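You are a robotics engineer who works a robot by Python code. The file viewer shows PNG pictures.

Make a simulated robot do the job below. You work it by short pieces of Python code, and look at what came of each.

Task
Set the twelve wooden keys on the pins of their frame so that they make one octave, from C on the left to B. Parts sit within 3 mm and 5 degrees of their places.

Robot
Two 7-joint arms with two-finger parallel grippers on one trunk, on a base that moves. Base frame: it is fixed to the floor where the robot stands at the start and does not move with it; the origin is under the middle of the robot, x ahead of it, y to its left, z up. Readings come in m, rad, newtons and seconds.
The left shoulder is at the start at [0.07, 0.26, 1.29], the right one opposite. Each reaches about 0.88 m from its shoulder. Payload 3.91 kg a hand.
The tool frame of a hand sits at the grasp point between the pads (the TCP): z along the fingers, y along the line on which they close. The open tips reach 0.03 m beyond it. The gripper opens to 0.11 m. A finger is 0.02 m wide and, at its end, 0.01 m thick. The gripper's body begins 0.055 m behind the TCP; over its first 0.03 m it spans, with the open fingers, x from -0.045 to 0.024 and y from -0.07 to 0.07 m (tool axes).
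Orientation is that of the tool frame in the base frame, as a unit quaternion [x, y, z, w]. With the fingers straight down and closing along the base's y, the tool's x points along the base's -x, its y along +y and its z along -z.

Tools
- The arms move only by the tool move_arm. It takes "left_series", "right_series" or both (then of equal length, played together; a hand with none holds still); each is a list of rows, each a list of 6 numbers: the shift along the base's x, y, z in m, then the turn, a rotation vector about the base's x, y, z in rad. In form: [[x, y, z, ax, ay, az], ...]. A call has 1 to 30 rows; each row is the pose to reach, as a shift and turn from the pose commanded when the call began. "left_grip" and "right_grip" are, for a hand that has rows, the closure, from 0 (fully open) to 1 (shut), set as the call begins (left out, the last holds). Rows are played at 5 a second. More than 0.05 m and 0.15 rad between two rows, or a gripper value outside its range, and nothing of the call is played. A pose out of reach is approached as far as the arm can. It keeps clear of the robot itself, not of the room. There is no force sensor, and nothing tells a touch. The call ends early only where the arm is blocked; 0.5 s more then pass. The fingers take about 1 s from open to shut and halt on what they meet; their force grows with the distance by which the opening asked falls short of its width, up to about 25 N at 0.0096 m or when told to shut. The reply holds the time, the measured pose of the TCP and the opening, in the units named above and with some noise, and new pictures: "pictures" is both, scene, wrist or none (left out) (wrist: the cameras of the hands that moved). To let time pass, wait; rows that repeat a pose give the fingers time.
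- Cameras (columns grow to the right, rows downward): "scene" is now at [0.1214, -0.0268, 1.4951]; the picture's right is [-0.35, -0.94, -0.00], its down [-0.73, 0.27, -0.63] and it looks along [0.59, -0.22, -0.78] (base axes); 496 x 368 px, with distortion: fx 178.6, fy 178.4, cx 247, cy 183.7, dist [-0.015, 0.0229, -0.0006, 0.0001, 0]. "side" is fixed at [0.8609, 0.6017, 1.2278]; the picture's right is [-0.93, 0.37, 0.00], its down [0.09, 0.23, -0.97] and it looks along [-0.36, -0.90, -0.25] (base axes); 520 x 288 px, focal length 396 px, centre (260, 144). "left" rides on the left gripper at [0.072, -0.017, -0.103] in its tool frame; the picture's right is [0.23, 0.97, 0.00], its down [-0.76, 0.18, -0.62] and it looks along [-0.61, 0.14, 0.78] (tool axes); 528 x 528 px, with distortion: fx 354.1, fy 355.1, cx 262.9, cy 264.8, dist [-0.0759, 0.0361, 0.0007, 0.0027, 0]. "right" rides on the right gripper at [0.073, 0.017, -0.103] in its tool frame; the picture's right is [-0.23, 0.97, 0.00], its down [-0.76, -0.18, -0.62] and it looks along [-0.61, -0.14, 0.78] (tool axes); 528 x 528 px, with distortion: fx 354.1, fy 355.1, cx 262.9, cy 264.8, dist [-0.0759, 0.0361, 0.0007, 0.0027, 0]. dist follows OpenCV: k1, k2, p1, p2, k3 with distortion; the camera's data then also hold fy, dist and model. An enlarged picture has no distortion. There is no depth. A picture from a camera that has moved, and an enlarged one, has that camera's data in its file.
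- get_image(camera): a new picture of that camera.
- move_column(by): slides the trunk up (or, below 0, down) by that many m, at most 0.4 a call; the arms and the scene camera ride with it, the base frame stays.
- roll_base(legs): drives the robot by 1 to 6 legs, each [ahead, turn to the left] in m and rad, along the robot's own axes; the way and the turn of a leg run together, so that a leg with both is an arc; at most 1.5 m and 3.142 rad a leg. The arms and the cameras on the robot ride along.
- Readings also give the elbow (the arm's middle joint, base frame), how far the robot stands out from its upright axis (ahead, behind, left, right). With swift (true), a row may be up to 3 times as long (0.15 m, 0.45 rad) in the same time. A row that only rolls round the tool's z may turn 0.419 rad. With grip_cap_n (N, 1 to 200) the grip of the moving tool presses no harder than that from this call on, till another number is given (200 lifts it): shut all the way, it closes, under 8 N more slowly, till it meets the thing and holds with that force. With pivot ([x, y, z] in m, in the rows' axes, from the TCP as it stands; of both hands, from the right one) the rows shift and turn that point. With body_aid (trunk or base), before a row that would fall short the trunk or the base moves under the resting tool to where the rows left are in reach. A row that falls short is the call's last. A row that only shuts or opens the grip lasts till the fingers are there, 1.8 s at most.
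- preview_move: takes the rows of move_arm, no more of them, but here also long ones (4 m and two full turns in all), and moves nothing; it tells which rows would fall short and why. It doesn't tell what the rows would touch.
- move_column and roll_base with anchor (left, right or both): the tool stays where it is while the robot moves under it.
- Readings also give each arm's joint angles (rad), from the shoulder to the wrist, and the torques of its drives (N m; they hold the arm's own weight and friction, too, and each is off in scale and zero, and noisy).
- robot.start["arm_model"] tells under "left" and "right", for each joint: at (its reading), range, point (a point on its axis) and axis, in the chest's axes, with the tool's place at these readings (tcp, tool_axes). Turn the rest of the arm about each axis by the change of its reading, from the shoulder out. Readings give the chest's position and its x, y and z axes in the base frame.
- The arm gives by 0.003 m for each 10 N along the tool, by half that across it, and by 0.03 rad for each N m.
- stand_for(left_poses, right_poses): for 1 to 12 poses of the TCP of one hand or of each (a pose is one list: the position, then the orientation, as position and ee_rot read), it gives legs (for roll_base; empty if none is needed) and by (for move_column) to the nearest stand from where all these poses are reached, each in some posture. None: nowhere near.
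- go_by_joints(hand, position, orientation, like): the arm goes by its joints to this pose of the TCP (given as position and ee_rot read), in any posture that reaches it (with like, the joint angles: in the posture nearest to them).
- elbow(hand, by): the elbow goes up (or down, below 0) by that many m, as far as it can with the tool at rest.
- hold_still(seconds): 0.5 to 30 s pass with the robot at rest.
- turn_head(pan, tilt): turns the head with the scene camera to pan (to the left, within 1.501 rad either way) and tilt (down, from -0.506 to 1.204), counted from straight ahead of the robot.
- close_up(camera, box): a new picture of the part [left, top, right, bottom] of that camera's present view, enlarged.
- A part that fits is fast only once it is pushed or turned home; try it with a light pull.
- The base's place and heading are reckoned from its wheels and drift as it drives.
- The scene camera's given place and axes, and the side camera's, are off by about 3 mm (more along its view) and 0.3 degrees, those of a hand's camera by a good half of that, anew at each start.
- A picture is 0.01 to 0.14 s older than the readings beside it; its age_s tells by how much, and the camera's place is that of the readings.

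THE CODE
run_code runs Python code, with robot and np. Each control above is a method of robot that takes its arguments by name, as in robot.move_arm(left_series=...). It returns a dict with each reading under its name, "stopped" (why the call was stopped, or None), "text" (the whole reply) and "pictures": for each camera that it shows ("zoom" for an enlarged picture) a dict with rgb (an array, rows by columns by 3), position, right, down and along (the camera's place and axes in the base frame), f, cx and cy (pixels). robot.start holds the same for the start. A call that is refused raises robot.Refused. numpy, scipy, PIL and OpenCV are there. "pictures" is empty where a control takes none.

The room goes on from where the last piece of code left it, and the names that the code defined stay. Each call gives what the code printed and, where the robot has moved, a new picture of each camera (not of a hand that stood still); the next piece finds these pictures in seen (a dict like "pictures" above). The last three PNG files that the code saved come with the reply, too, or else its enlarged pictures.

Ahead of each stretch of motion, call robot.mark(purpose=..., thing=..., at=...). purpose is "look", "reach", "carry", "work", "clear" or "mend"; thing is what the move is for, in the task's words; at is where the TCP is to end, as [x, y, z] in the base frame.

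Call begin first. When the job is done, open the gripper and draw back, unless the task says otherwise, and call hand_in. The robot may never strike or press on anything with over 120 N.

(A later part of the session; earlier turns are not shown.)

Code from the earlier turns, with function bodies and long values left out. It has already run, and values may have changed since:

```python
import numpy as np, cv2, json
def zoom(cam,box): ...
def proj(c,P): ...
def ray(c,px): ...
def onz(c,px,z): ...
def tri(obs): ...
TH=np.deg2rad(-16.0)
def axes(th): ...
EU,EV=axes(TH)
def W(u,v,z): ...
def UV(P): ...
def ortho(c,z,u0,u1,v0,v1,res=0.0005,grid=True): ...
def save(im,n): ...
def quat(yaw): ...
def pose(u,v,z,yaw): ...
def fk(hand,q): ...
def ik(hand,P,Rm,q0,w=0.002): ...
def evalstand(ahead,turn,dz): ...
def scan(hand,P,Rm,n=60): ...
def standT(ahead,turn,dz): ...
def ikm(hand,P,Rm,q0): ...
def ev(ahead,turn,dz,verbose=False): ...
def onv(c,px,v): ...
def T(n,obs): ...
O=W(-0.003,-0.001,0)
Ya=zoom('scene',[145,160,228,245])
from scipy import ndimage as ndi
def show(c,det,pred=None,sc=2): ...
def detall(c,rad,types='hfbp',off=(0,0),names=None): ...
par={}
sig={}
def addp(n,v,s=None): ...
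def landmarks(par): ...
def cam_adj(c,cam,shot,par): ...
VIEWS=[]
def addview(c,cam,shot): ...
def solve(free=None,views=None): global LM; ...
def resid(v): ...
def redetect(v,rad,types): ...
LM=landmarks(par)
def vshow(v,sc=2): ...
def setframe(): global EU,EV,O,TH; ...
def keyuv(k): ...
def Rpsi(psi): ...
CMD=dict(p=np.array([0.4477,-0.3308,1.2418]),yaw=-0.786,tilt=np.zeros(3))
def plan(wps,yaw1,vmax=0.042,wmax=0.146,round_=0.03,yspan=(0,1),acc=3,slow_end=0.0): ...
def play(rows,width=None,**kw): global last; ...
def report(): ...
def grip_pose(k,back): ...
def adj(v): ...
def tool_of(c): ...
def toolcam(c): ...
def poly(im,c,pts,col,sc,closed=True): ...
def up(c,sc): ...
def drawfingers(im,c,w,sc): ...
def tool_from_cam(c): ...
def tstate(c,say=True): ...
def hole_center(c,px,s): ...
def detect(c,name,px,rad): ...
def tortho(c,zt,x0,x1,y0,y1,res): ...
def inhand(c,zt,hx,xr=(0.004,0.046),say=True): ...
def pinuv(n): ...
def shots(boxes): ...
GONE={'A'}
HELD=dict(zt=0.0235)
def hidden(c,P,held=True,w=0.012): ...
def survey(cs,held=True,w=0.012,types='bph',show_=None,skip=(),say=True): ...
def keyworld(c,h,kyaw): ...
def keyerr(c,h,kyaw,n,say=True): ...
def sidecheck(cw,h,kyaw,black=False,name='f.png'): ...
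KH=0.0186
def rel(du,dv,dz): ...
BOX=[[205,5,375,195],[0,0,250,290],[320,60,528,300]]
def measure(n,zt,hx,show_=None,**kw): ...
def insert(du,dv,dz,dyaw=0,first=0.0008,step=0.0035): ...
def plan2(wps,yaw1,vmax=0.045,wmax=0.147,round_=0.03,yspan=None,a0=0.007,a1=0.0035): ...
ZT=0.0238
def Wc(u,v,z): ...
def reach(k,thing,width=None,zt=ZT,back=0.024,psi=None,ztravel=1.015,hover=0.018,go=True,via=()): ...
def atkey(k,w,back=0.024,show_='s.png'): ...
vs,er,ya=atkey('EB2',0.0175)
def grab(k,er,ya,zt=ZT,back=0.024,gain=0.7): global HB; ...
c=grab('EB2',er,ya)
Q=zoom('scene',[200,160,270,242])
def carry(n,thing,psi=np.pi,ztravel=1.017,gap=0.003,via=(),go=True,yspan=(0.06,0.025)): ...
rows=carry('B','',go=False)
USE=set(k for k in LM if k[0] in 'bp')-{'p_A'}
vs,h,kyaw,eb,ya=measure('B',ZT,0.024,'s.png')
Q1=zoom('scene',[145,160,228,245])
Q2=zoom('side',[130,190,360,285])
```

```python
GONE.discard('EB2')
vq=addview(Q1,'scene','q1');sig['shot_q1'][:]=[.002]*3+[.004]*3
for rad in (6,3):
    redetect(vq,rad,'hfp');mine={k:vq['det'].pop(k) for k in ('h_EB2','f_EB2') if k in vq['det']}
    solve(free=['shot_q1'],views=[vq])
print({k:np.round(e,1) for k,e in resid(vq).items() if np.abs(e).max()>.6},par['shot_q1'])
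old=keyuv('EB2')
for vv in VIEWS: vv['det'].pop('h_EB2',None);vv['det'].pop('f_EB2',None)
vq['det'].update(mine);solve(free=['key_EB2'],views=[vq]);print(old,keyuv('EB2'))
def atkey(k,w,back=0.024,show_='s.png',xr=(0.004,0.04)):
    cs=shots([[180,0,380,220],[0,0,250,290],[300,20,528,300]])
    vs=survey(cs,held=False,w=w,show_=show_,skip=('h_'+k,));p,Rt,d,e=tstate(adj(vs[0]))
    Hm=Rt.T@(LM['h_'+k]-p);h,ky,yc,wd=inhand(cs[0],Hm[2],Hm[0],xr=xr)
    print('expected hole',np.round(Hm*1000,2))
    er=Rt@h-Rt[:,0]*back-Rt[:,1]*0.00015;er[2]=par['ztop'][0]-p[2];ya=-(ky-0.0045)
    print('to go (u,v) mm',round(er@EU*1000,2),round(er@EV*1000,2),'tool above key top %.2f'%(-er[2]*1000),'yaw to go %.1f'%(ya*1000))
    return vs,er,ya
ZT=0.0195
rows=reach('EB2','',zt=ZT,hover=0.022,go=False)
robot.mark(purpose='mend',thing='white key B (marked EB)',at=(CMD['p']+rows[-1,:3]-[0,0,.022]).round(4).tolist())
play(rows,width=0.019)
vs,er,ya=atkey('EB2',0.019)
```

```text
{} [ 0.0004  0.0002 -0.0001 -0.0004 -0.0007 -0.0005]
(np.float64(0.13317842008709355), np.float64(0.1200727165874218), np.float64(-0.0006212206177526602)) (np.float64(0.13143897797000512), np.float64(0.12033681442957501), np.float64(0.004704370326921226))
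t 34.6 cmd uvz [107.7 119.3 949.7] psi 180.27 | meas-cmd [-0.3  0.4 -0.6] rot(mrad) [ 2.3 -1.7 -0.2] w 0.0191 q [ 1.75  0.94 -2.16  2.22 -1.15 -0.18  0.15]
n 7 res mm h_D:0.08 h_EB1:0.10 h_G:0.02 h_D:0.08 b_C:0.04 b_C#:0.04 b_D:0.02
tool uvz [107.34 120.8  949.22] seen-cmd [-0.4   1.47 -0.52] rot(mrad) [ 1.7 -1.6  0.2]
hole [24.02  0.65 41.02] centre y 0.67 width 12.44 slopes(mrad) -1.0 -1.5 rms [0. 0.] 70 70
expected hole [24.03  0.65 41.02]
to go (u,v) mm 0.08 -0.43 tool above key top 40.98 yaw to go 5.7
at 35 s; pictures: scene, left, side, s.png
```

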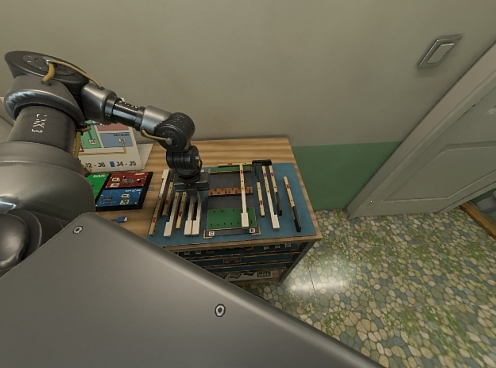

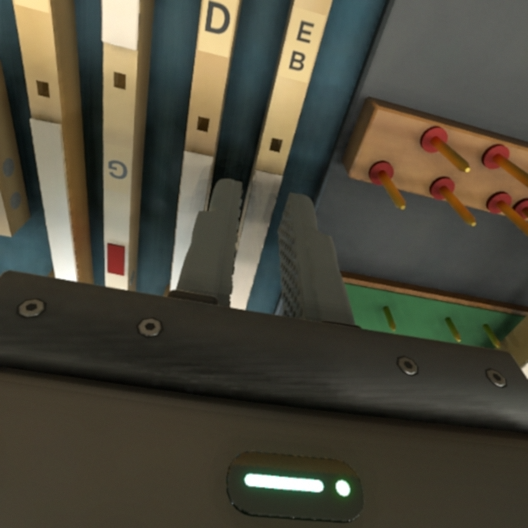

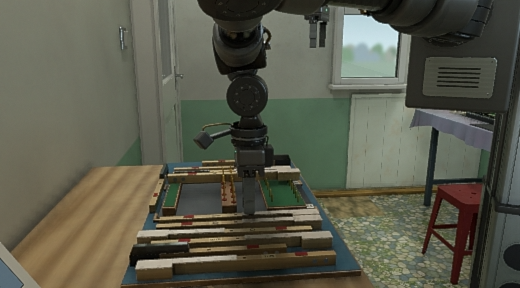

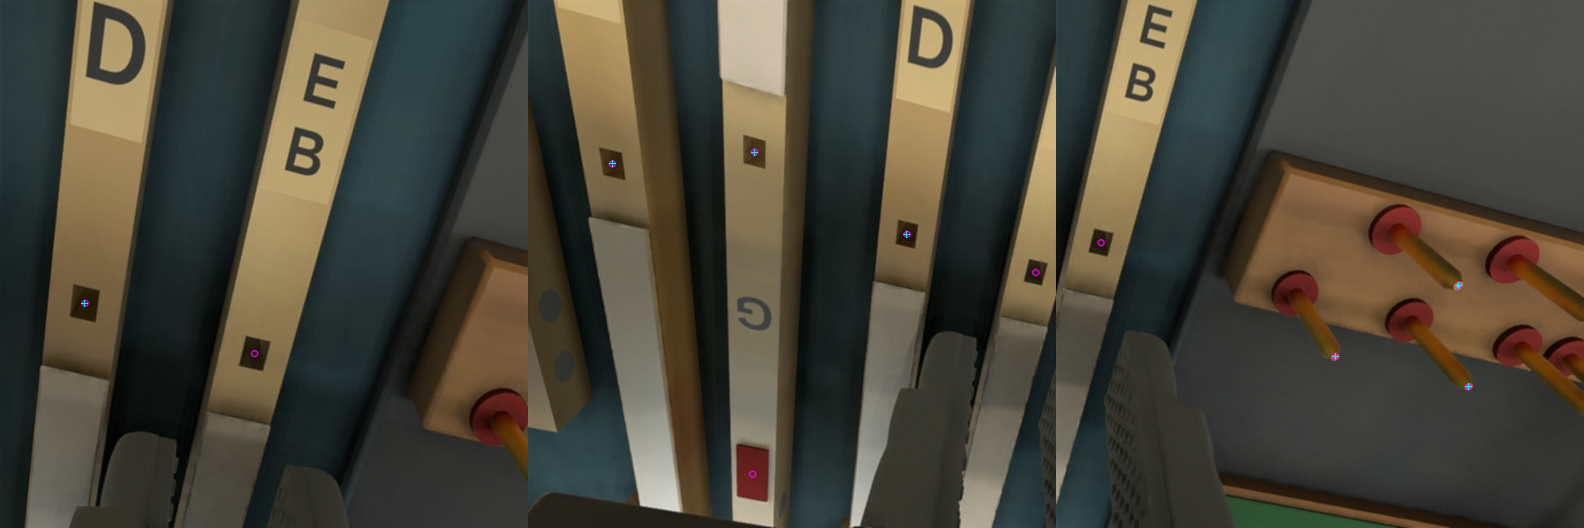

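```python
BACK=0.020
er2=er+axes(par['key_EB2'][2])[0]*0.004
c=grab('EB2',er2,ya*0.5,zt=ZT,back=BACK,gain=0.95)
print(last['left_joint torques'])
robot.mark(purpose='carry',thing='white key B',at=Wc(0.113,-0.0759,0.954).round(4).tolist())
play(plan2([rel(0,0,0.025)],CMD['yaw'],a0=0.005,a1=0.006))
c=zoom('left',BOX[0]);HB=inhand(c,ZT,BACK)
Q2=zoom('side',[150,180,330,240])
save(np.hstack([up(c,1.4)[:576],up(Q2,2)]),'f.png')
```

```text
t 36.2 cmd uvz [111.6 118.9 928.3] psi 180.43 | meas-cmd [-0.4 -0.3 -0.5] rot(mrad) [ 2.3 -1.7 -3.1] w 0.0191 q [ 1.69  0.93 -2.16  2.17 -1.12 -0.21  0.11]
t 36.8 cmd uvz [111.6 118.9 928.3] psi 180.43 | meas-cmd [ 0.3 -1.  -0.2] rot(mrad) [ 2.3 -1.7 -3.1] w 0.0118 q [ 1.7   0.93 -2.16  2.17 -1.12 -0.21  0.11]
hole [20.59  0.03 19.5 ] centre y 0.05 width 12.41 slopes(mrad) -1.7 -2.2 rms [0. 0.] 82 82
[14.15, -0.85, 7.44, 1.36, -0.03, -0.19, -0.03]
t 38.2 cmd uvz [111.6 118.9 953.3] psi 180.43 | meas-cmd [-1.3  0.1  0.6] rot(mrad) [ 0.3 -2.  -3.1] w 0.0118 q [ 1.75  0.95 -2.14  2.22 -1.17 -0.16  0.14]
hole [20.58  0.02 19.5 ] centre y 0.05 width 12.39 slopes(mrad) -1.5 -2.0 rms [0. 0.] 66 82
at 38 s; pictures: scene, left, side, f.png
```

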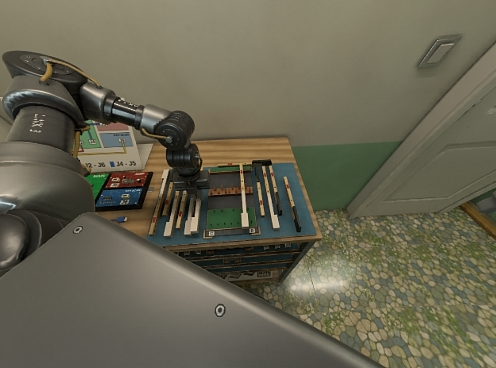

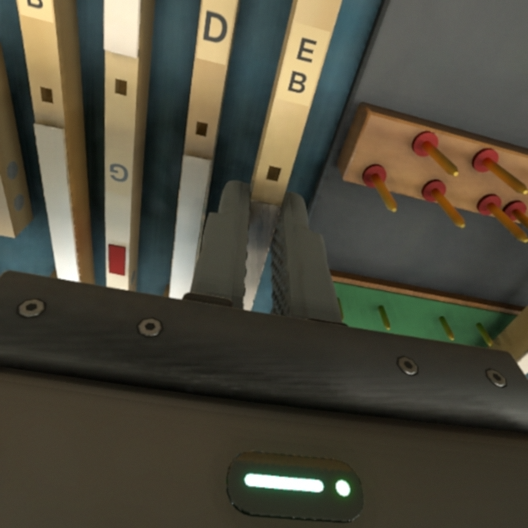

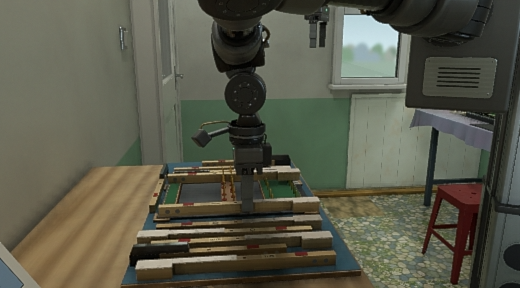

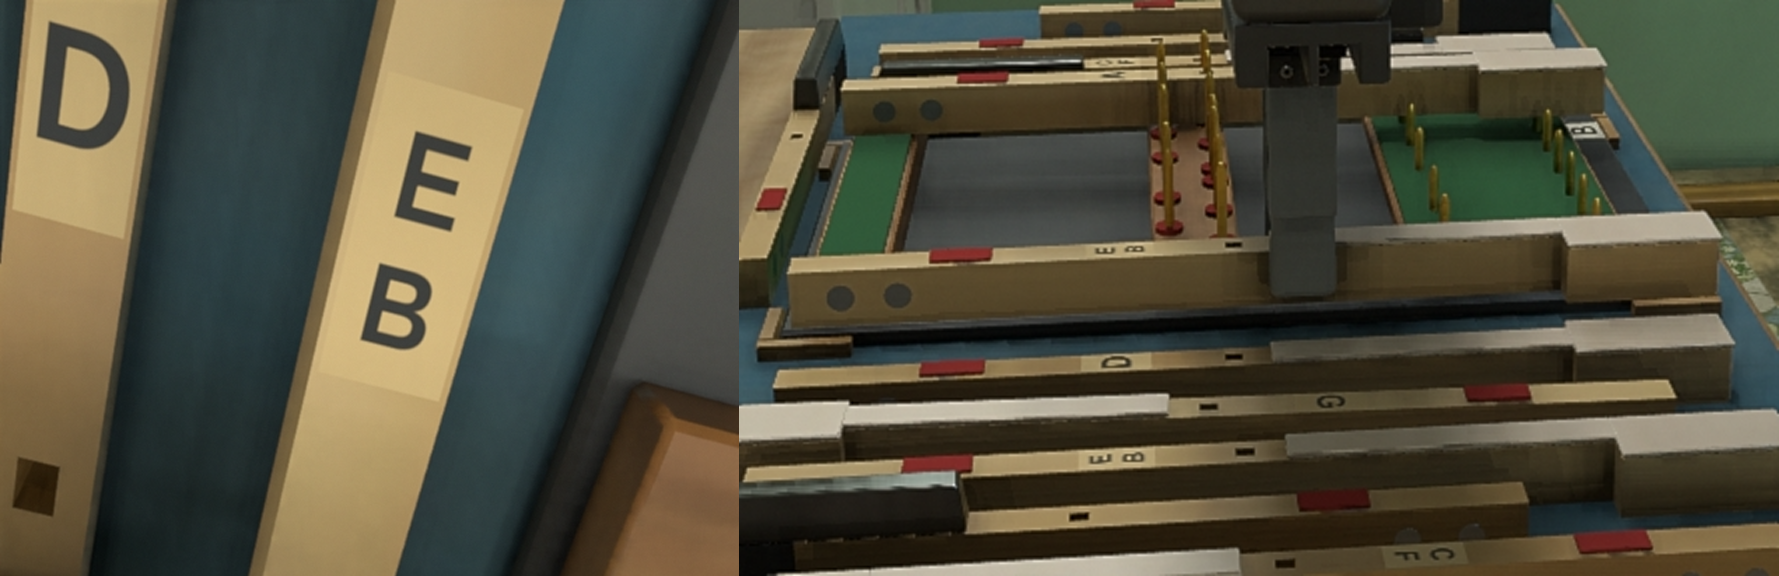

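```python
BOX[0]=[195,10,385,205]
OFF=np.array([-0.0002,0.0008,-0.0001])
def carry(n,thing,psi=np.pi,ztravel=None,gap=0.003,via=(),go=True,yspan=None,mark=True):
    h=HB[0];zt=HELD['zt'];ub,vb_=pinuv(n);u0,v0,z0=UV(CMD['p']);sg=-np.cos(psi)
    ut=ub-h[0];vt=vb_+sg*h[1];zh=par['zb'][0]+gap+KH+zt;ztravel=ztravel or zh+0.026
    rows=plan2([W(u0,v0,ztravel),*via,Wc(ut,vt,ztravel),Wc(ut,vt,zh)],TH+psi,round_=[0.03]+[.05]*len(via)+[0.02],yspan=yspan or (ztravel-z0-0.02,0.025),vmax=0.04,a1=0.003,a0=0.006)
    if not go: return rows
    if mark: robot.mark(purpose='carry',thing=thing,at=Wc(ut,vt,zh-gap-0.03).round(4).tolist())
    return play(rows)
carry('B','white key B',psi=np.pi-0.003,mark=False)
vs,h,kyaw,eb,ya=measure('B',ZT,BACK,'s.png')
```

```text
t 41.9 cmd uvz [112.7 -76.6 986.5] psi 179.83 | meas-cmd [1.4 0.3 0.7] rot(mrad) [-6.2  1.1 -2.7] w 0.0118 q [ 1.76  0.43 -2.02  1.91 -1.16  0.04  0.37]
n 15 res mm b_A#:0.03 h_K2:0.03 p_C#:0.03 p_D#:0.07 b_E:0.05 b_F:0.09 b_F#:0.01 p_F#:0.05 b_G:0.07 b_G#:0.04 b_A#:0.04 h_K2:0.03 h_CF2:0.01 h_K3:0.05 h_K4:0.01
tool uvz [113.04 -75.17 986.42] seen-cmd [ 0.36  1.45 -0.03] rot(mrad) [-4.5  0.9 -0.5]
hole [20.6   0.01 19.5 ] centre y 0.06 width 12.41 slopes(mrad) -1.2 -1.9 rms [0. 0.] 82 82
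hole bottom - pin tip (u,v,z mm) [0.55 0.41 3.65] key yaw -2.0 mrad, front off 0.68 mm, pitch(tail up) -0.9 roll -4.5
at 42 s; pictures: scene, left, side, s.png
```

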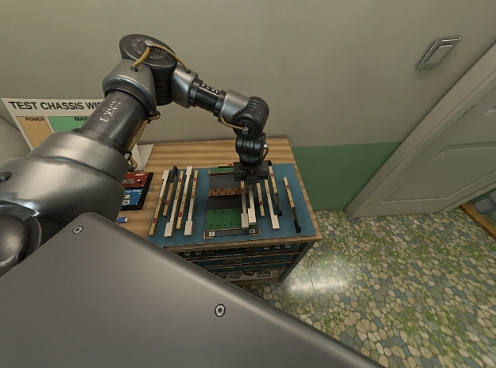

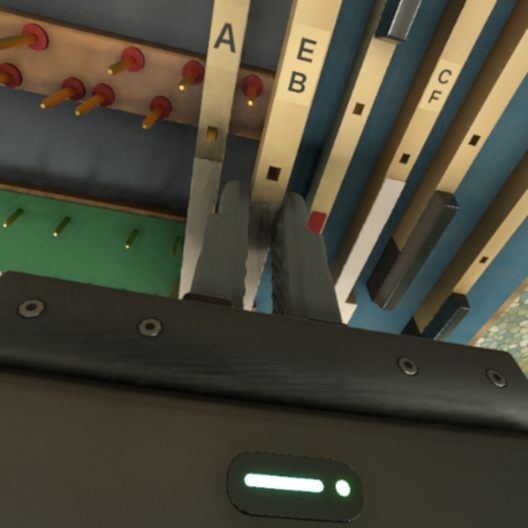

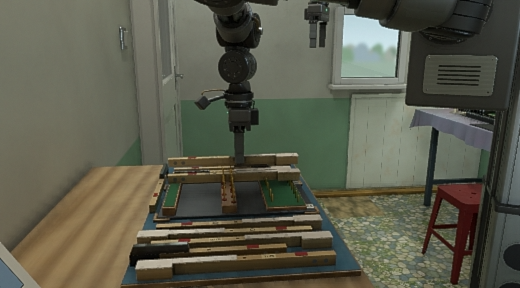

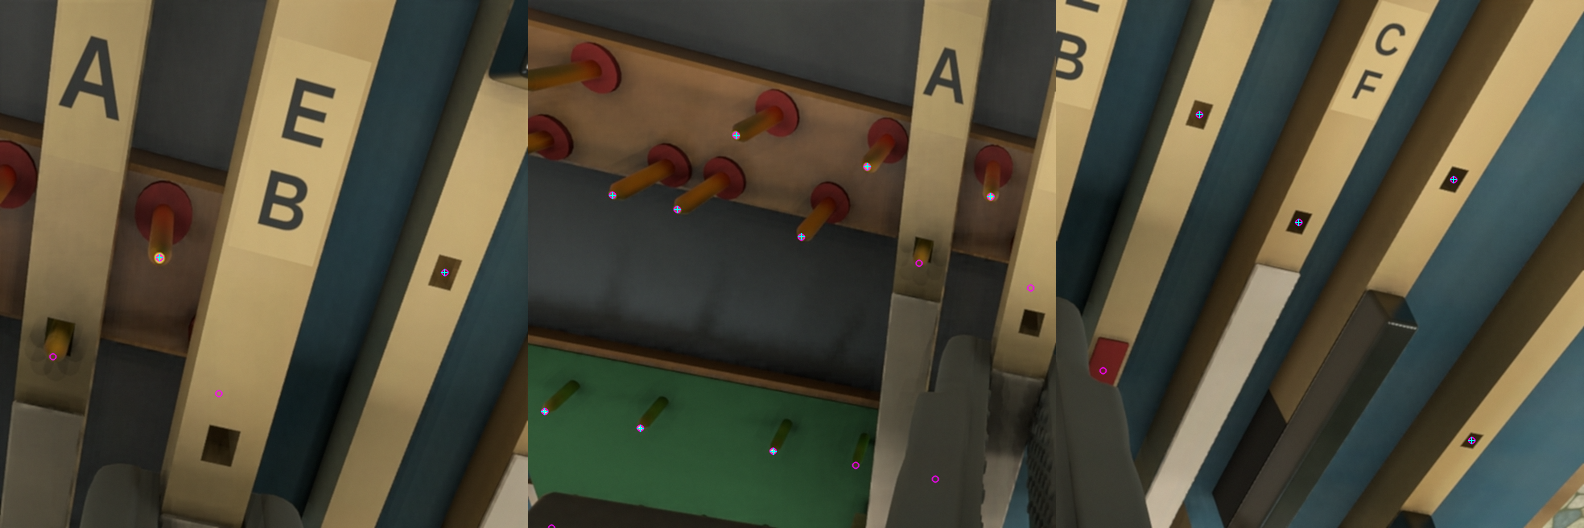

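```python
ZSEAT=0.9340   # wood top of a seated key
def edge_at(c,z,u0,u1,vc,sgn,half=0.0015,ch=0):
    us=np.linspace(u0,u1,40);vv=np.arange(vc-half-.0006,vc+half+.0006,0.00005);U,V=np.meshgrid(us,vv,indexing='ij')
    q=proj(c,(O+U[...,None]*EU+V[...,None]*EV+[0,0,z]).reshape(-1,3)).reshape(U.shape+(2,)).astype(np.float32)
    if q.min()<1 or q[...,0].max()>c['rgb'].shape[1]-2 or q[...,1].max()>c['rgb'].shape[0]-2: return np.nan,0
    g=cv2.remap(np.ascontiguousarray(c['rgb'][...,ch]).astype(np.float32),q[...,0],q[...,1],cv2.INTER_CUBIC).mean(0)
    d=-sgn*ndi.gaussian_filter1d(g,3,order=1)[12:-12];j=d.argmax();return vv[12+j],d[j]
def keyline(c,n,spans=((.165,.175),(.140,.150),(.105,.118),(.07,.085),(.04,.05))):
    vc=pinuv(n)[1]
    for u0,u1 in spans:
        z=ZSEAT+(0.002 if u1<.122 else 0);l,sl=edge_at(c,z,u0,u1,vc+.0062,1);r,sr=edge_at(c,z,u0,u1,vc-.0062,-1)
        print(n,'u=%.0f left %+.2f (%.1f) right %+.2f (%.1f)'%((u0+u1)*500,(l-vc-.0062)*1000,sl,(r-vc+.0062)*1000,sr))
keyline(adj(vs[1]),'A')
save(ortho(adj(vs[1]),ZSEAT+.002,0.0,0.19,-0.1,0.0,0.0002),'f.png')
```

```text
A u=170 left +0.25 (11.0) right +0.00 (7.1)
A u=145 left +0.30 (7.9) right +0.05 (5.5)
A u=111 left +0.35 (5.8) right -0.30 (4.5)
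A u=78 left +0.40 (6.6) right +1.30 (0.1)
A u=45 left +0.45 (7.8) right +nan (0.0)
at 42 s; pictures: f.png
```

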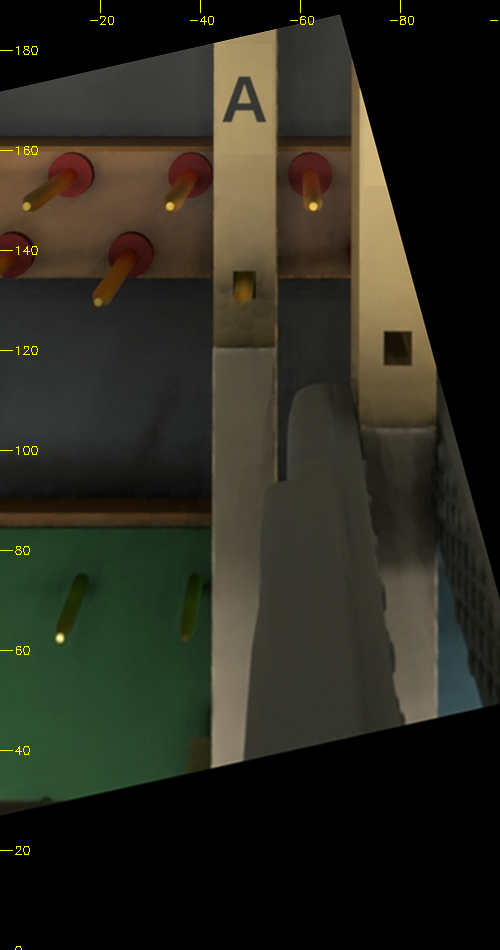

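```python
play(insert(-eb[0],-eb[1]-0.0001,eb[2]+0.0062,0.0015-ya,first=0.0015))
vs,h,kyaw,eb,ya=measure('B',ZT,BACK,'s.png')
```

```text
t 43.8 cmd uvz [112.1 -77.1 976.6] psi 180.03 | meas-cmd [ 0.2  0.3 -0.5] rot(mrad) [-6.2  1.1 -3.9] w 0.0118 q [ 1.74  0.43 -2.02  1.9  -1.15  0.02  0.37]
n 14 res mm b_A#:0.03 h_K2:0.03 p_D#:0.04 b_E:0.04 b_F:0.06 b_F#:0.03 p_F#:0.04 b_G:0.09 b_G#:0.03 b_A#:0.05 h_K2:0.03 h_CF2:0.01 h_K3:0.07 h_K4:0.04
tool uvz [112.08 -75.8  976.24] seen-cmd [-0.05  1.34 -0.36] rot(mrad) [-4.7  0.4 -3.6]
hole [20.58  0.02 19.5 ] centre y 0.06 width 12.41 slopes(mrad) -1.1 -1.8 rms [0. 0.] 82 82
hole bottom - pin tip (u,v,z mm) [-0.42 -0.21 -6.51] key yaw -1.7 mrad, front off 0.01 mm, pitch(tail up) -0.4 roll -4.7
at 44 s; pictures: scene, left, side, s.png
```

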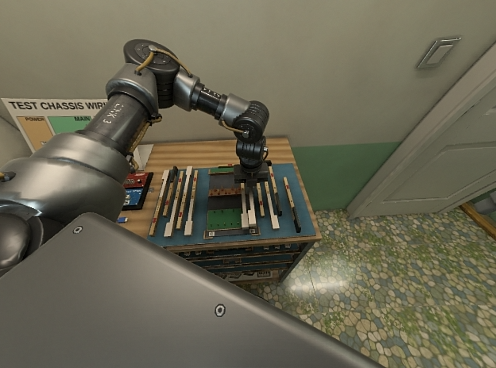

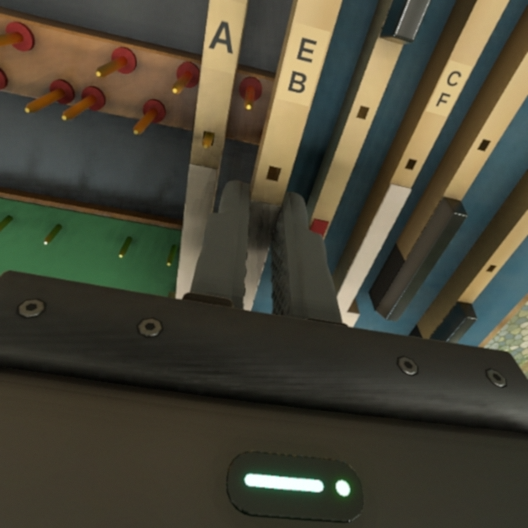

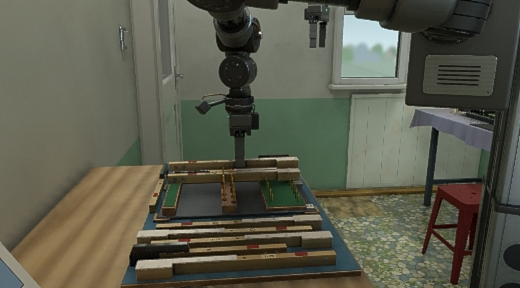

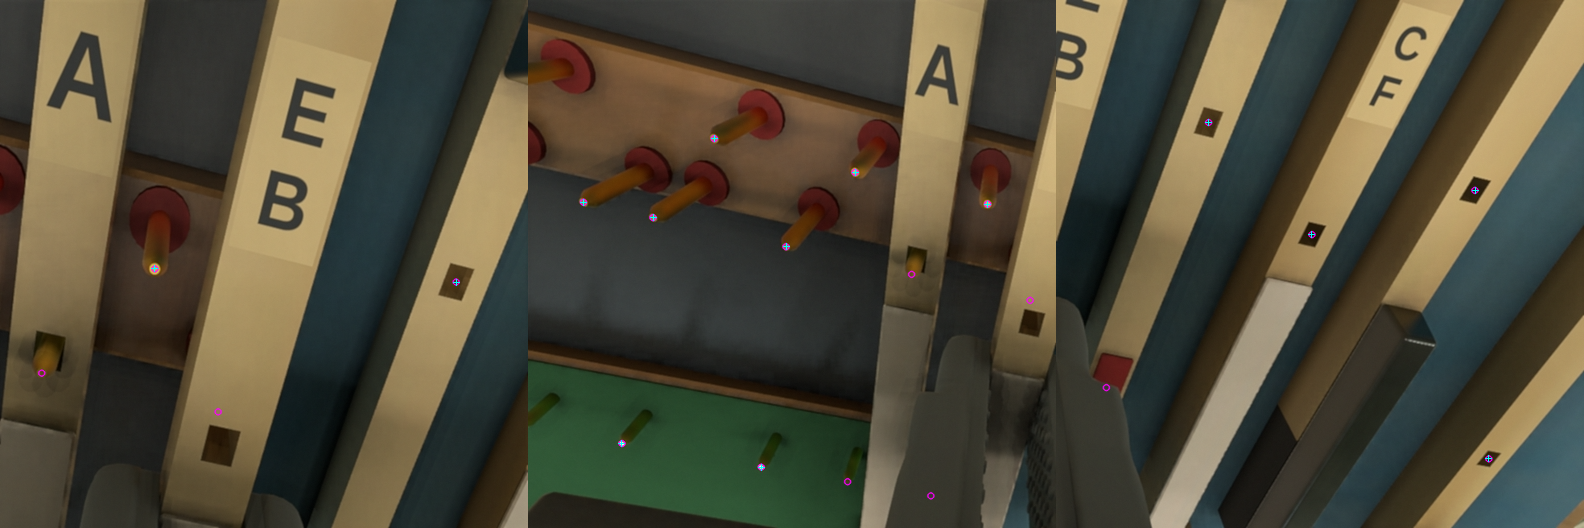

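```python
def seat(eb,to=-0.0282,du=None,dv=0.0):
    du=-eb[0]*0.7 if du is None else du
    play(plan2([rel(du,dv,-0.002),rel(du,dv,to-eb[2])],CMD['yaw'],vmax=0.004,a0=0.002,a1=0.002,round_=0.001))
def sideview(name='f.png',n=None):
    a=zoom('side',[155,160,240,215]);b=zoom('side',[230,160,315,215])
    save(np.hstack([up(a,1.9),up(b,1.9)]),name)
seat(eb)
cs=shots(BOX);vs=survey(cs);tstate(adj(vs[0]))
Q=zoom('scene',[205,190,270,242])
save(np.hstack([cs[0]['rgb'],up(Q,528/369)[:528]]),'g.png');sideview()
```

```text
t 45.5 cmd uvz [112.4 -77.1 954.9] psi 180.03 | meas-cmd [-0.2 -0.   2.1] rot(mrad) [-4.  -0.6 -3.9] w 0.0118 q [ 1.69  0.42 -2.04  1.87 -1.14 -0.01  0.35]
n 11 res mm b_A#:0.02 h_K2:0.02 b_F:0.03 b_F#:0.02 b_G:0.03 b_G#:0.03 b_A#:0.03 h_K2:0.04 h_CF2:0.02 h_K3:0.07 h_K4:0.02
tool uvz [112.31 -76.12 955.65] seen-cmd [-0.11  1.01  0.73] rot(mrad) [-3.8 -1.4 -3.3]
at 46 s; pictures: scene, left, side, g.png, f.png
```

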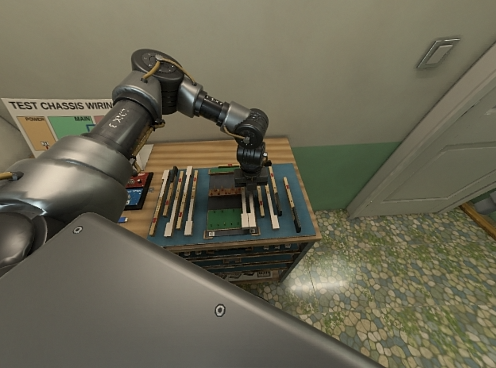

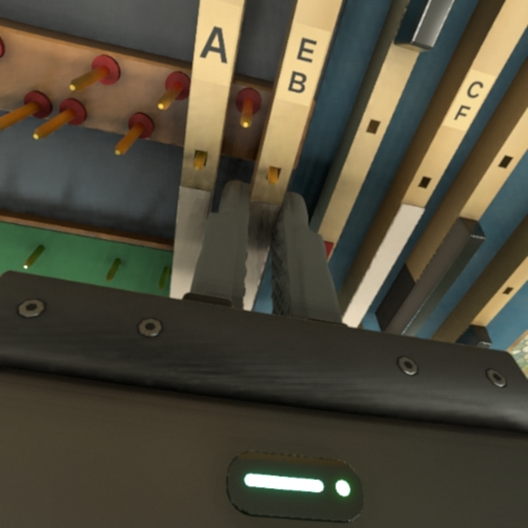

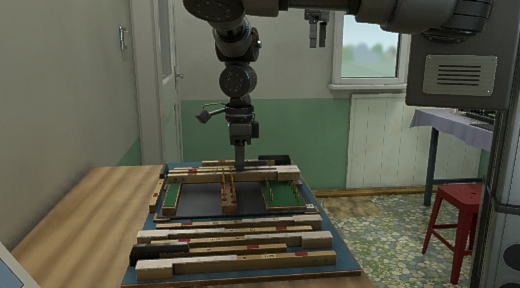

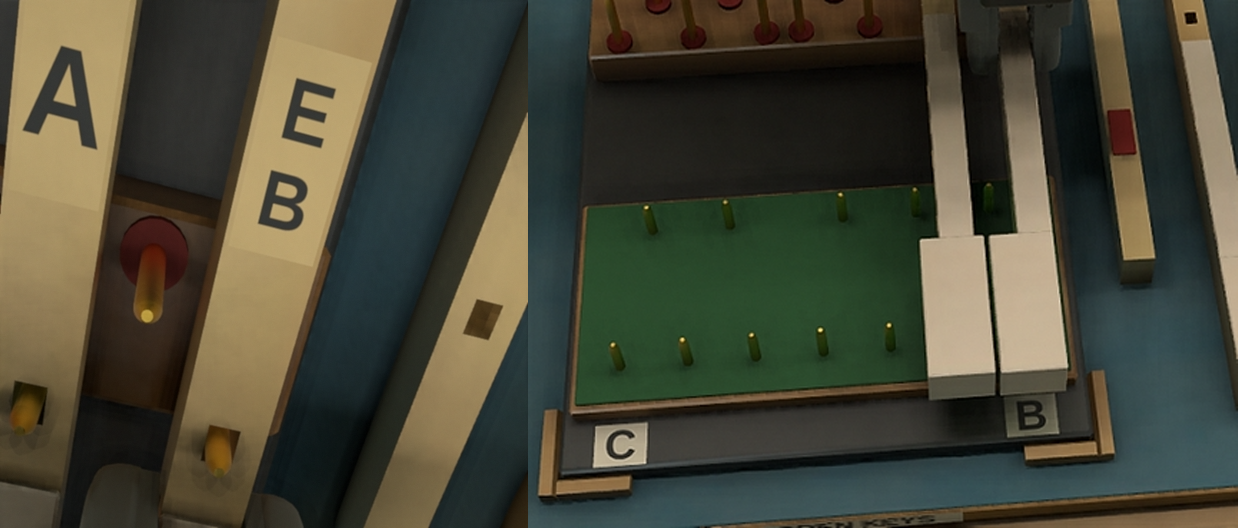

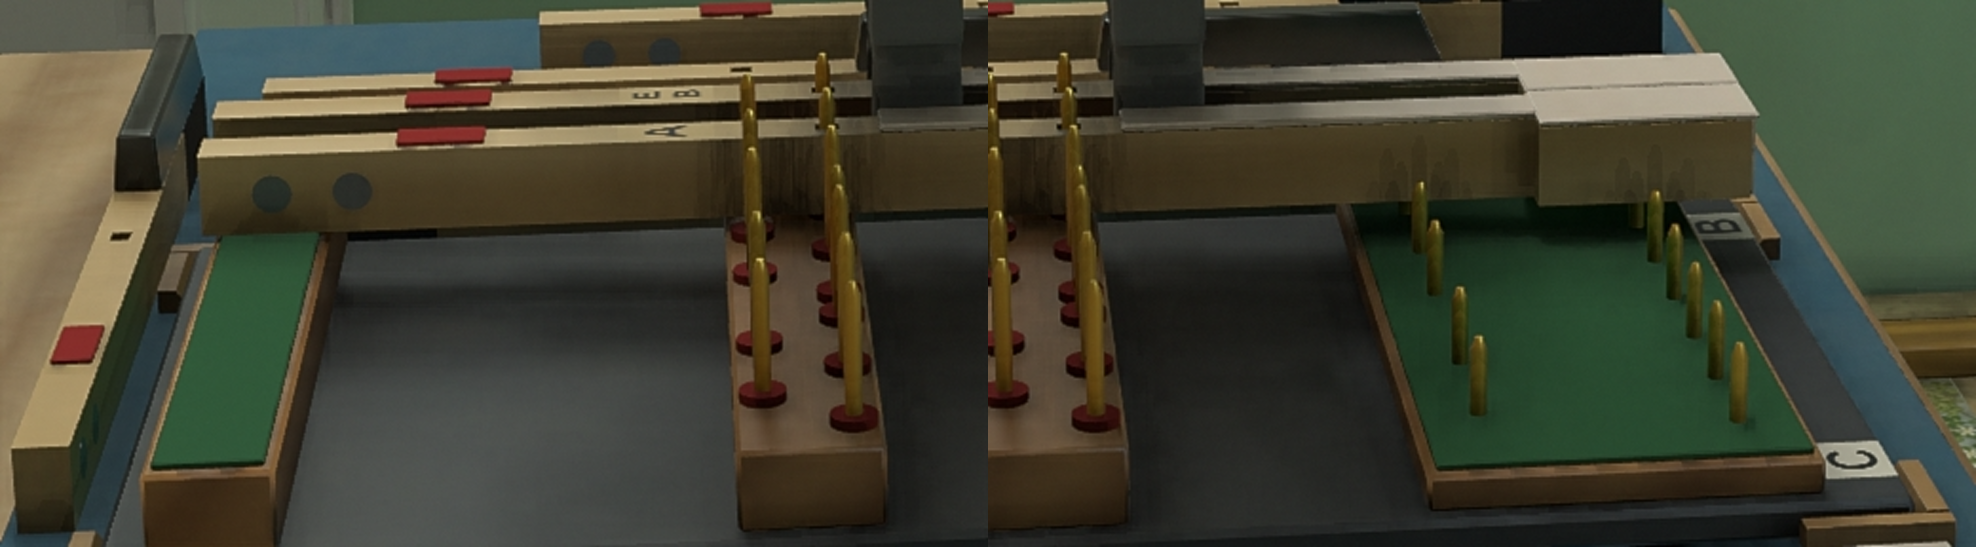

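```python
ZSEAT=0.936;USE-={'p_B'}
def release(thing,w=0.0175):
    robot.mark(purpose='clear',thing=thing,at=rel(0,0,0.045).round(4).tolist())
    play(np.zeros((1,6)),width=w)
release('white key B')
def reach(k,thing,width=None,zt=None,back=None,psi=None,ztravel=1.012,hover=0.022,go=True,via=(),yspan=(0.04,0.03)):
    zt=zt or ZT;back=back or BACK
    u,v,a=grip_pose(k,back);u0,v0,z0=UV(CMD['p']);zg=par['ztop'][0]+zt
    psi=a+np.pi if psi is None else psi
    rows=plan2([W(u0,v0,ztravel),*via,Wc(u,v,ztravel),Wc(u,v,zg+hover)],TH+psi,round_=[0.025]+[.05]*len(via)+[0.04],yspan=yspan)
    if not go: return rows
    robot.mark(purpose='reach',thing=thing,at=Wc(u,v,zg).round(4).tolist())
    return play(rows,width=width)
rows=reach('G','',go=False);print(len(rows),np.abs(np.diff(rows,axis=0)).max(0))
print(np.round(np.c_[UV(CMD['p']+rows[:,:3])*1000,np.rad2deg(rows[:,5])],0).tolist())
print(robot.preview_move(left_series=rows[-30:].tolist())['text'])
```

```text
t 46.4 cmd uvz [112.4 -77.1 954.9] psi 180.03 | meas-cmd [-0.9 -0.2  0.2] rot(mrad) [-4.  -0.6 -3.9] w 0.018 q [ 1.69  0.42 -2.04  1.87 -1.13 -0.02  0.35]
30 [0.0061 0.0118 0.0187 0.     0.     0.1429]
[[112.0, -77.0, 959.0, 0.0], [112.0, -77.0, 969.0, 0.0], [112.0, -77.0, 986.0, 0.0], [113.0, -72.0, 1005.0, 7.0], [116.0, -60.0, 1011.0, 15.0], [118.0, -47.0, 1012.0, 24.0], [121.0, -34.0, 1012.0, 32.0], [123.0, -21.0, 1012.0, 40.0], [126.0, -8.0, 1012.0, 48.0], [128.0, 5.0, 1012.0, 56.0], [131.0, 18.0, 1012.0, 64.0], [133.0, 31.0, 1012.0, 73.0], [136.0, 44.0, 1012.0, 81.0], [138.0, 57.0, 1012.0, 89.0], [141.0, 70.0, 1012.0, 97.0], [143.0, 84.0, 1012.0, 105.0], [146.0, 97.0, 1012.0, 114.0], [148.0, 110.0, 1012.0, 122.0], [151.0, 123.0, 1012.0, 130.0], [153.0, 136.0, 1012.0, 138.0], [156.0, 149.0, 1012.0, 146.0], [158.0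, 162.0, 1009.0, 155.0], [161.0, 173.0, 1003.0, 163.0], [162.0, 180.0, 992.0, 171.0], [163.0, 183.0, 977.0, 177.0], [163.0, 183.0, 965.0, 179.0], [163.0, 183.0, 958.0, 179.0], [163.0, 183.0, 954.0, 179.0], [163.0, 183.0, 951.0, 179.0], [163.0, 183.0, 950.0, 179.0]]
every row is in reach
at 46 s; pictures: scene, left, side
```

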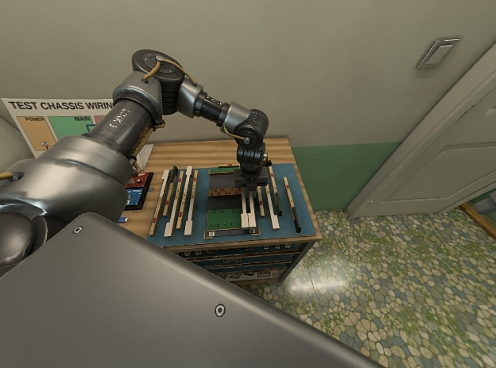

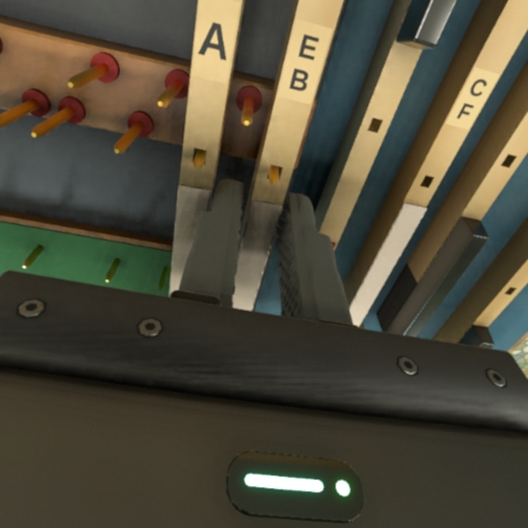

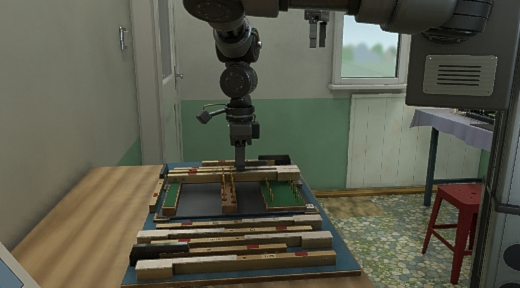

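```python
def atkey(k,w=0.0175,back=None,show_='s.png',xr=(0.004,0.04)):
    back=back or BACK
    cs=shots([[180,0,380,220],[0,0,250,290],[300,20,528,300]])
    vs=survey(cs,held=False,w=w,show_=show_,skip=('h_'+k,));p,Rt,d,e=tstate(adj(vs[0]))
    Hm=Rt.T@(LM['h_'+k]-p);h,ky,yc,wd=inhand(cs[0],Hm[2],Hm[0],xr=xr)
    print('expected hole',np.round(Hm*1000,2))
    er=Rt@h-Rt[:,0]*back-Rt[:,1]*0.0001;er[2]=par['ztop'][0]-p[2];ya=-(ky-0.001)
    print('to go (u,v) mm',round(er@EU*1000,2),round(er@EV*1000,2),'tool above key top %.2f'%(-er[2]*1000),'yaw to go %.1f'%(ya*1000))
    return vs,er,ya
reach('G','white key G')
vs,er,ya=atkey('G')
```

```text
t 52.7 cmd uvz [162.7 183.3 949.8] psi 358.56 | meas-cmd [-0.8  0.6 -0.1] rot(mrad) [ 2.2 -1.7  3.3] w 0.018 q [ 1.74  1.13 -2.1   2.04 -1.2  -0.11  2.92]
n 6 res mm h_EB1:0.24 h_D:0.05 h_D:0.05 h_CF1:0.04 h_K1:0.13 h_EB1:0.06
tool uvz [159.63 184.51 949.41] seen-cmd [-3.03  1.23 -0.43] rot(mrad) [ 0.3 -2.8  3.8]
hole [17.21 -0.46 41.12] centre y -0.75 width 13.41 slopes(mrad) 35.8 4.0 rms [0.33 0.  ] 70 70
expected hole [17.27 -0.31 41.12]
to go (u,v) mm 2.9 -0.6 tool above key top 41.17 yaw to go -18.9
at 53 s; pictures: scene, left, side, s.png
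```

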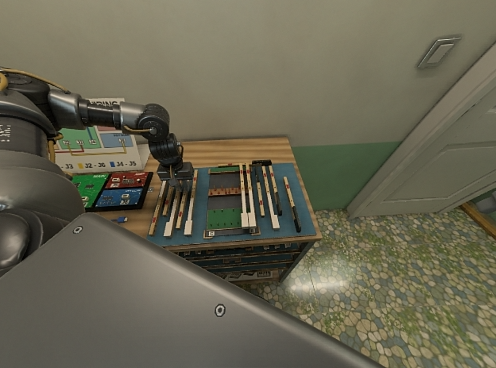

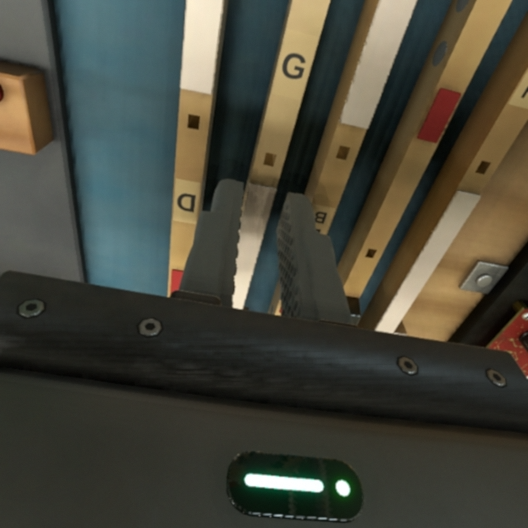

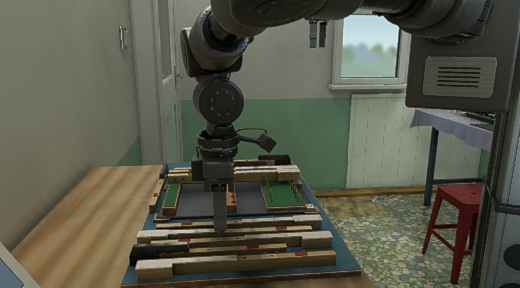

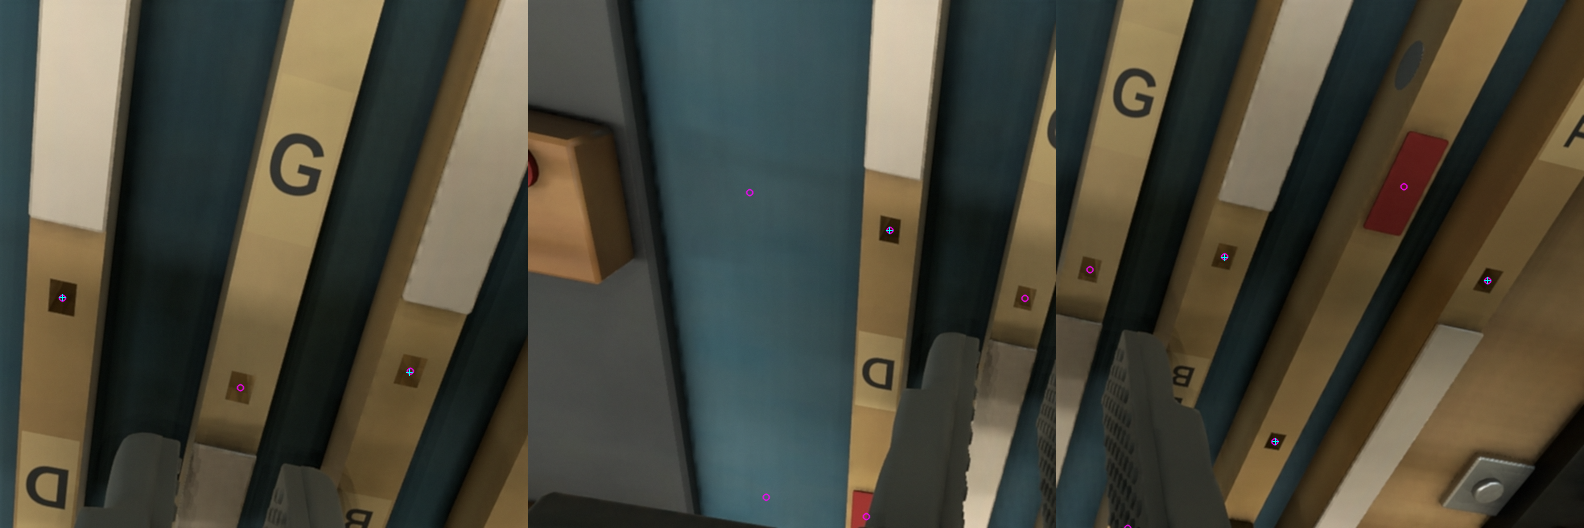

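```python
def inhand(c,zt,hx,xr=(0.004,0.046),say=True):
    t=toolcam(c);P=np.array([hx,0,zt]);s=t['f']*.001/np.linalg.norm(P-t['position']);px=proj(t,P)[0]
    g=ndi.gaussian_filter(c['rgb'][...,0].astype(float),1.2*s);g=g-ndi.grey_closing(g,size=int(7*s))
    yy,xx=np.mgrid[:g.shape[0],:g.shape[1]];g[np.hypot(xx-px[0],yy-px[1])>2.5*s]=1e9
    iy,ix=np.unravel_index(g.argmin(),g.shape);q=hole_center(c,(ix,iy),s);q2=hole_center(c,q,s);h=onz(t,q if q2 is None else q2,zt)
    im,xs,ys=tortho(c,zt,h[0]+xr[0],h[0]+xr[1],-.012,.012,0.0001)
    g=ndi.gaussian_filter(im[...,0].astype(float),(8,1.5));gd=np.gradient(g,axis=1);E=[]
    for sgn in (-1,1):
        pts=[]
        for r in range(5,len(xs)-5,5):
            if sgn<0: yc,hw=h[1]+.0062,.0012
            else: yc,hw=np.polyval(E[0][0],xs[r]-h[0])-.0124,.0005
            idx=np.where(np.abs(ys-yc)<hw)[0]
            if im[r,idx].max()==0: continue
            w=sgn*gd[r,idx];j=w.argmax()
            if 0<j<len(idx)-1 and w[j]>0.7: pts.append((xs[r]-h[0],ys[idx[j]]+0.0001*0.5*(w[j-1]-w[j+1])/(w[j-1]-2*w[j]+w[j+1])))
        if len(pts)<12: E.append((np.array([np.nan,np.nan]),np.nan,0));continue
        pts=np.array(pts);k=np.ones(len(pts),bool)
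        for it in range(4):
            pf=np.polyfit(pts[k,0],pts[k,1],1);rs=pts[:,1]-np.polyval(pf,pts[:,0]);k=np.abs(rs)<max(2.0*rs[k].std(),3e-5)
        E.append((pf,rs[k].std(),k.sum()))
    good=abs(E[0][0][0]-E[1][0][0])<0.002
    yaw=(E[0][0][0]+E[1][0][0])/2 if good else E[0][0][0]+0.0002
    yc=(E[0][0][1]+E[1][0][1])/2 if good else E[0][0][1]-.0062
    if say: print('hole',np.round(h*1000,2),'centre y %.2f width %.2f slopes(mrad) R %.1f L %.1f'%(yc*1000,(E[0][0][1]-E[1][0][1])*1000,E[0][0][0]*1000,E[1][0][0]*1000),'rms',np.round([E[0][1]*1000,E[1][1]*1000],2),E[0][2],E[1][2])
    return h,yaw,yc,E[0][0][1]-E[1][0][1]
print(inhand(vs[0]['c'],0.04112,0.0172,xr=(.004,.04)))
def grab(k,er,ya,zt=None,back=None,gain=0.9,xr=(0.004,0.046)):
    global HB
    zt=zt or ZT;back=back or BACK
    rows=plan2([CMD['p']+[er[0]*gain,er[1]*gain,(er[2]+zt)*0.35],CMD['p']+[er[0]*gain,er[1]*gain,er[2]+zt]],CMD['yaw']+ya,round_=0.003,a0=0.005)
    play(rows);play(np.zeros((1,6)),width=0.0);GONE.add(k);HELD['zt']=zt
    c=zoom('left',BOX[0]);HB=inhand(c,zt,back,xr=xr);return c
c=grab('G',er,-0.003)
rows=carry('G','',go=False,psi=np.pi);print(len(rows),np.abs(np.diff(rows,axis=0)).max(0))
print(np.round(np.c_[UV(CMD['p']+rows[:,:3])*1000,np.rad2deg(rows[:,5])],0).tolist())
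```

```text
hole [17.21 -0.45 41.12] centre y -0.28 width 12.47 slopes(mrad) R 4.0 L 4.0 rms [0. 0.] 70 70
(array([ 0.0172, -0.0005,  0.0411]), np.float64(0.004005124747131375), np.float64(-0.00027850120321242736), np.float64(0.01246735193618267))
t 54.4 cmd uvz [165.3 182.7 928.2] psi 358.39 | meas-cmd [-2.5  0.2  0.3] rot(mrad) [ 2.5 -3.7 -1.7] w 0.018 q [ 1.68  1.12 -2.11  2.   -1.15 -0.13  2.88]
t 55.2 cmd uvz [165.3 182.7 928.2] psi 358.39 | meas-cmd [-2.9  0.1  0. ] rot(mrad) [ 2.5 -3.7 -1.7] w 0.0117 q [ 1.68  1.12 -2.11  2.   -1.15 -0.14  2.88]
hole [19.62 -0.14 19.5 ] centre y 0.03 width 12.46 slopes(mrad) R -4.9 L -4.4 rms [0. 0.] 82 82
31 [0.0057 0.0097 0.0217 0.     0.     0.1423]
[[165.0, 183.0, 931.0, 0.0], [165.0, 183.0, 940.0, 0.0], [165.0, 183.0, 955.0, 0.0], [165.0, 183.0, 975.0, 0.0], [165.0, 180.0, 997.0, -5.0], [163.0, 175.0, 1006.0, -13.0], [161.0, 166.0, 1010.0, -21.0], [159.0, 157.0, 1012.0, -29.0], [156.0, 148.0, 1012.0, -37.0], [154.0, 138.0, 1012.0, -46.0], [152.0, 129.0, 1012.0, -54.0], [149.0, 119.0, 1012.0, -62.0], [147.0, 110.0, 1012.0, -70.0], [145.0, 100.0, 1012.0, -78.0], [142.0, 91.0, 1012.0, -86.0], [140.0, 81.0, 1012.0, -95.0], [137.0, 72.0, 1012.0, -103.0], [135.0, 62.0, 1012.0, -111.0], [133.0, 53.0, 1012.0, -119.0], [130.0, 43.0, 1012.0, -127.0], [128.0, 34.0, 1012.0, -135.0], [125.0, 24.0, 1012.0, -143.0], [123.0, 15.0, 1012.0, -152.0], [121.0, 5.0, 1012.0, -160.0], [118.0, -4.0, 1012.0, -168.0], [116.0, -15.0, 1010.0, -175.0], [114.0, -21.0, 1001.0, -178.0], [114.0, -23.0, 994.0, -178.0], [114.0, -23.0, 990.0, -178.0], [114.0, -23.0, 988.0, -178.0], [114.0, -23.0, 986.0, -178.0]]
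at 55 s; pictures: scene, left, side, 144_zoom.png
```

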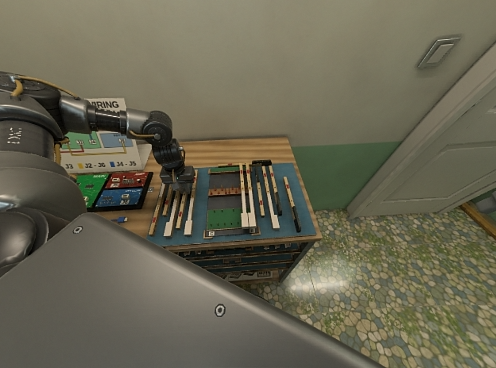

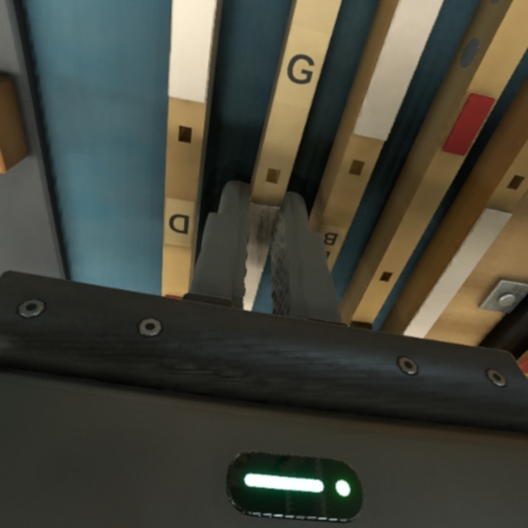

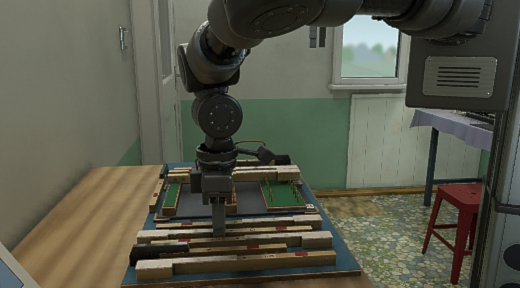

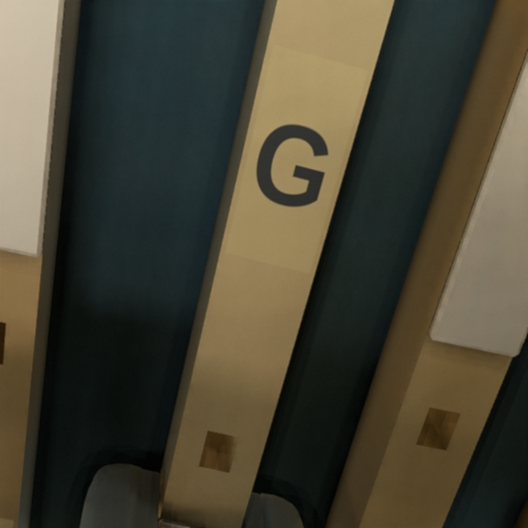

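```python
OFF=np.array([-0.0001,0.0011,-0.0002])
HB=(np.array([HB[0][0],HB[2],HB[0][2]]),)+HB[1:]
rows=carry('G','',go=False,psi=np.pi-0.005,yspan=(0.05,0.02));print(len(rows),np.abs(np.diff(rows,axis=0)).max(0))
assert len(rows)<=30
carry('G','white key G',psi=np.pi-0.005,yspan=(0.05,0.02))
def measure(n,zt=None,hx=None,show_='s.png',xr=(0.004,0.046),**kw):
    cs=shots(BOX);vs=survey(cs,show_=show_,**kw);tstate(adj(vs[0]))
    h,kyaw,yc,wd=inhand(cs[0],zt or HELD['zt'],hx or HB[0][0],xr=xr);h[1]=yc;eb,ya=keyerr(adj(vs[0]),h,kyaw,n)
    return vs,h,kyaw,eb,ya
vs,h,kyaw,eb,ya=measure('G')
keyline(adj(vs[2]),'A')
```

```text
30 [0.0055 0.0094 0.0203 0.     0.     0.143 ]
t 61.5 cmd uvz [113.5 -23.  986.6] psi 179.71 | meas-cmd [-1.  -1.  -0.1] rot(mrad) [3.4 4.5 5.5] w 0.0117 q [ 1.78  0.56 -2.04  2.03 -1.17  0.01  0.36]
n 19 res mm b_F:0.03 b_F#:0.02 b_G#:0.03 b_A:0.01 b_A#:0.03 b_C:0.04 b_C#:0.04 p_C#:0.06 b_D:0.09 b_D#:0.04 p_D#:0.09 b_E:0.07 b_F:0.09 b_F#:0.02 b_G#:0.03 b_A:0.04 b_A#:0.05 h_K2:0.02 h_CF2:0.05
tool uvz [113.15 -22.32 985.96] seen-cmd [-0.39  0.64 -0.59] rot(mrad) [1.6 3.1 5.2]
hole [19.64  0.02 19.5 ] centre y 0.06 width 12.43 slopes(mrad) R -3.2 L -3.1 rms [0.01 0.  ] 82 82
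hole bottom - pin tip (u,v,z mm) [-0.39 -0.42  3.15] key yaw 3.3 mrad, front off -0.85 mm, pitch(tail up) -3.1 roll 1.6
A u=170 left +nan (0.0) right +0.40 (12.0)
A u=145 left +0.50 (8.8) right +0.45 (8.7)
A u=111 left +0.00 (1.8) right +0.60 (8.6)
A u=78 left +nan (0.0) right -0.30 (0.0)
A u=45 left +nan (0.0) right +nan (0.0)
at 62 s; pictures: scene, left, side, s.png
```

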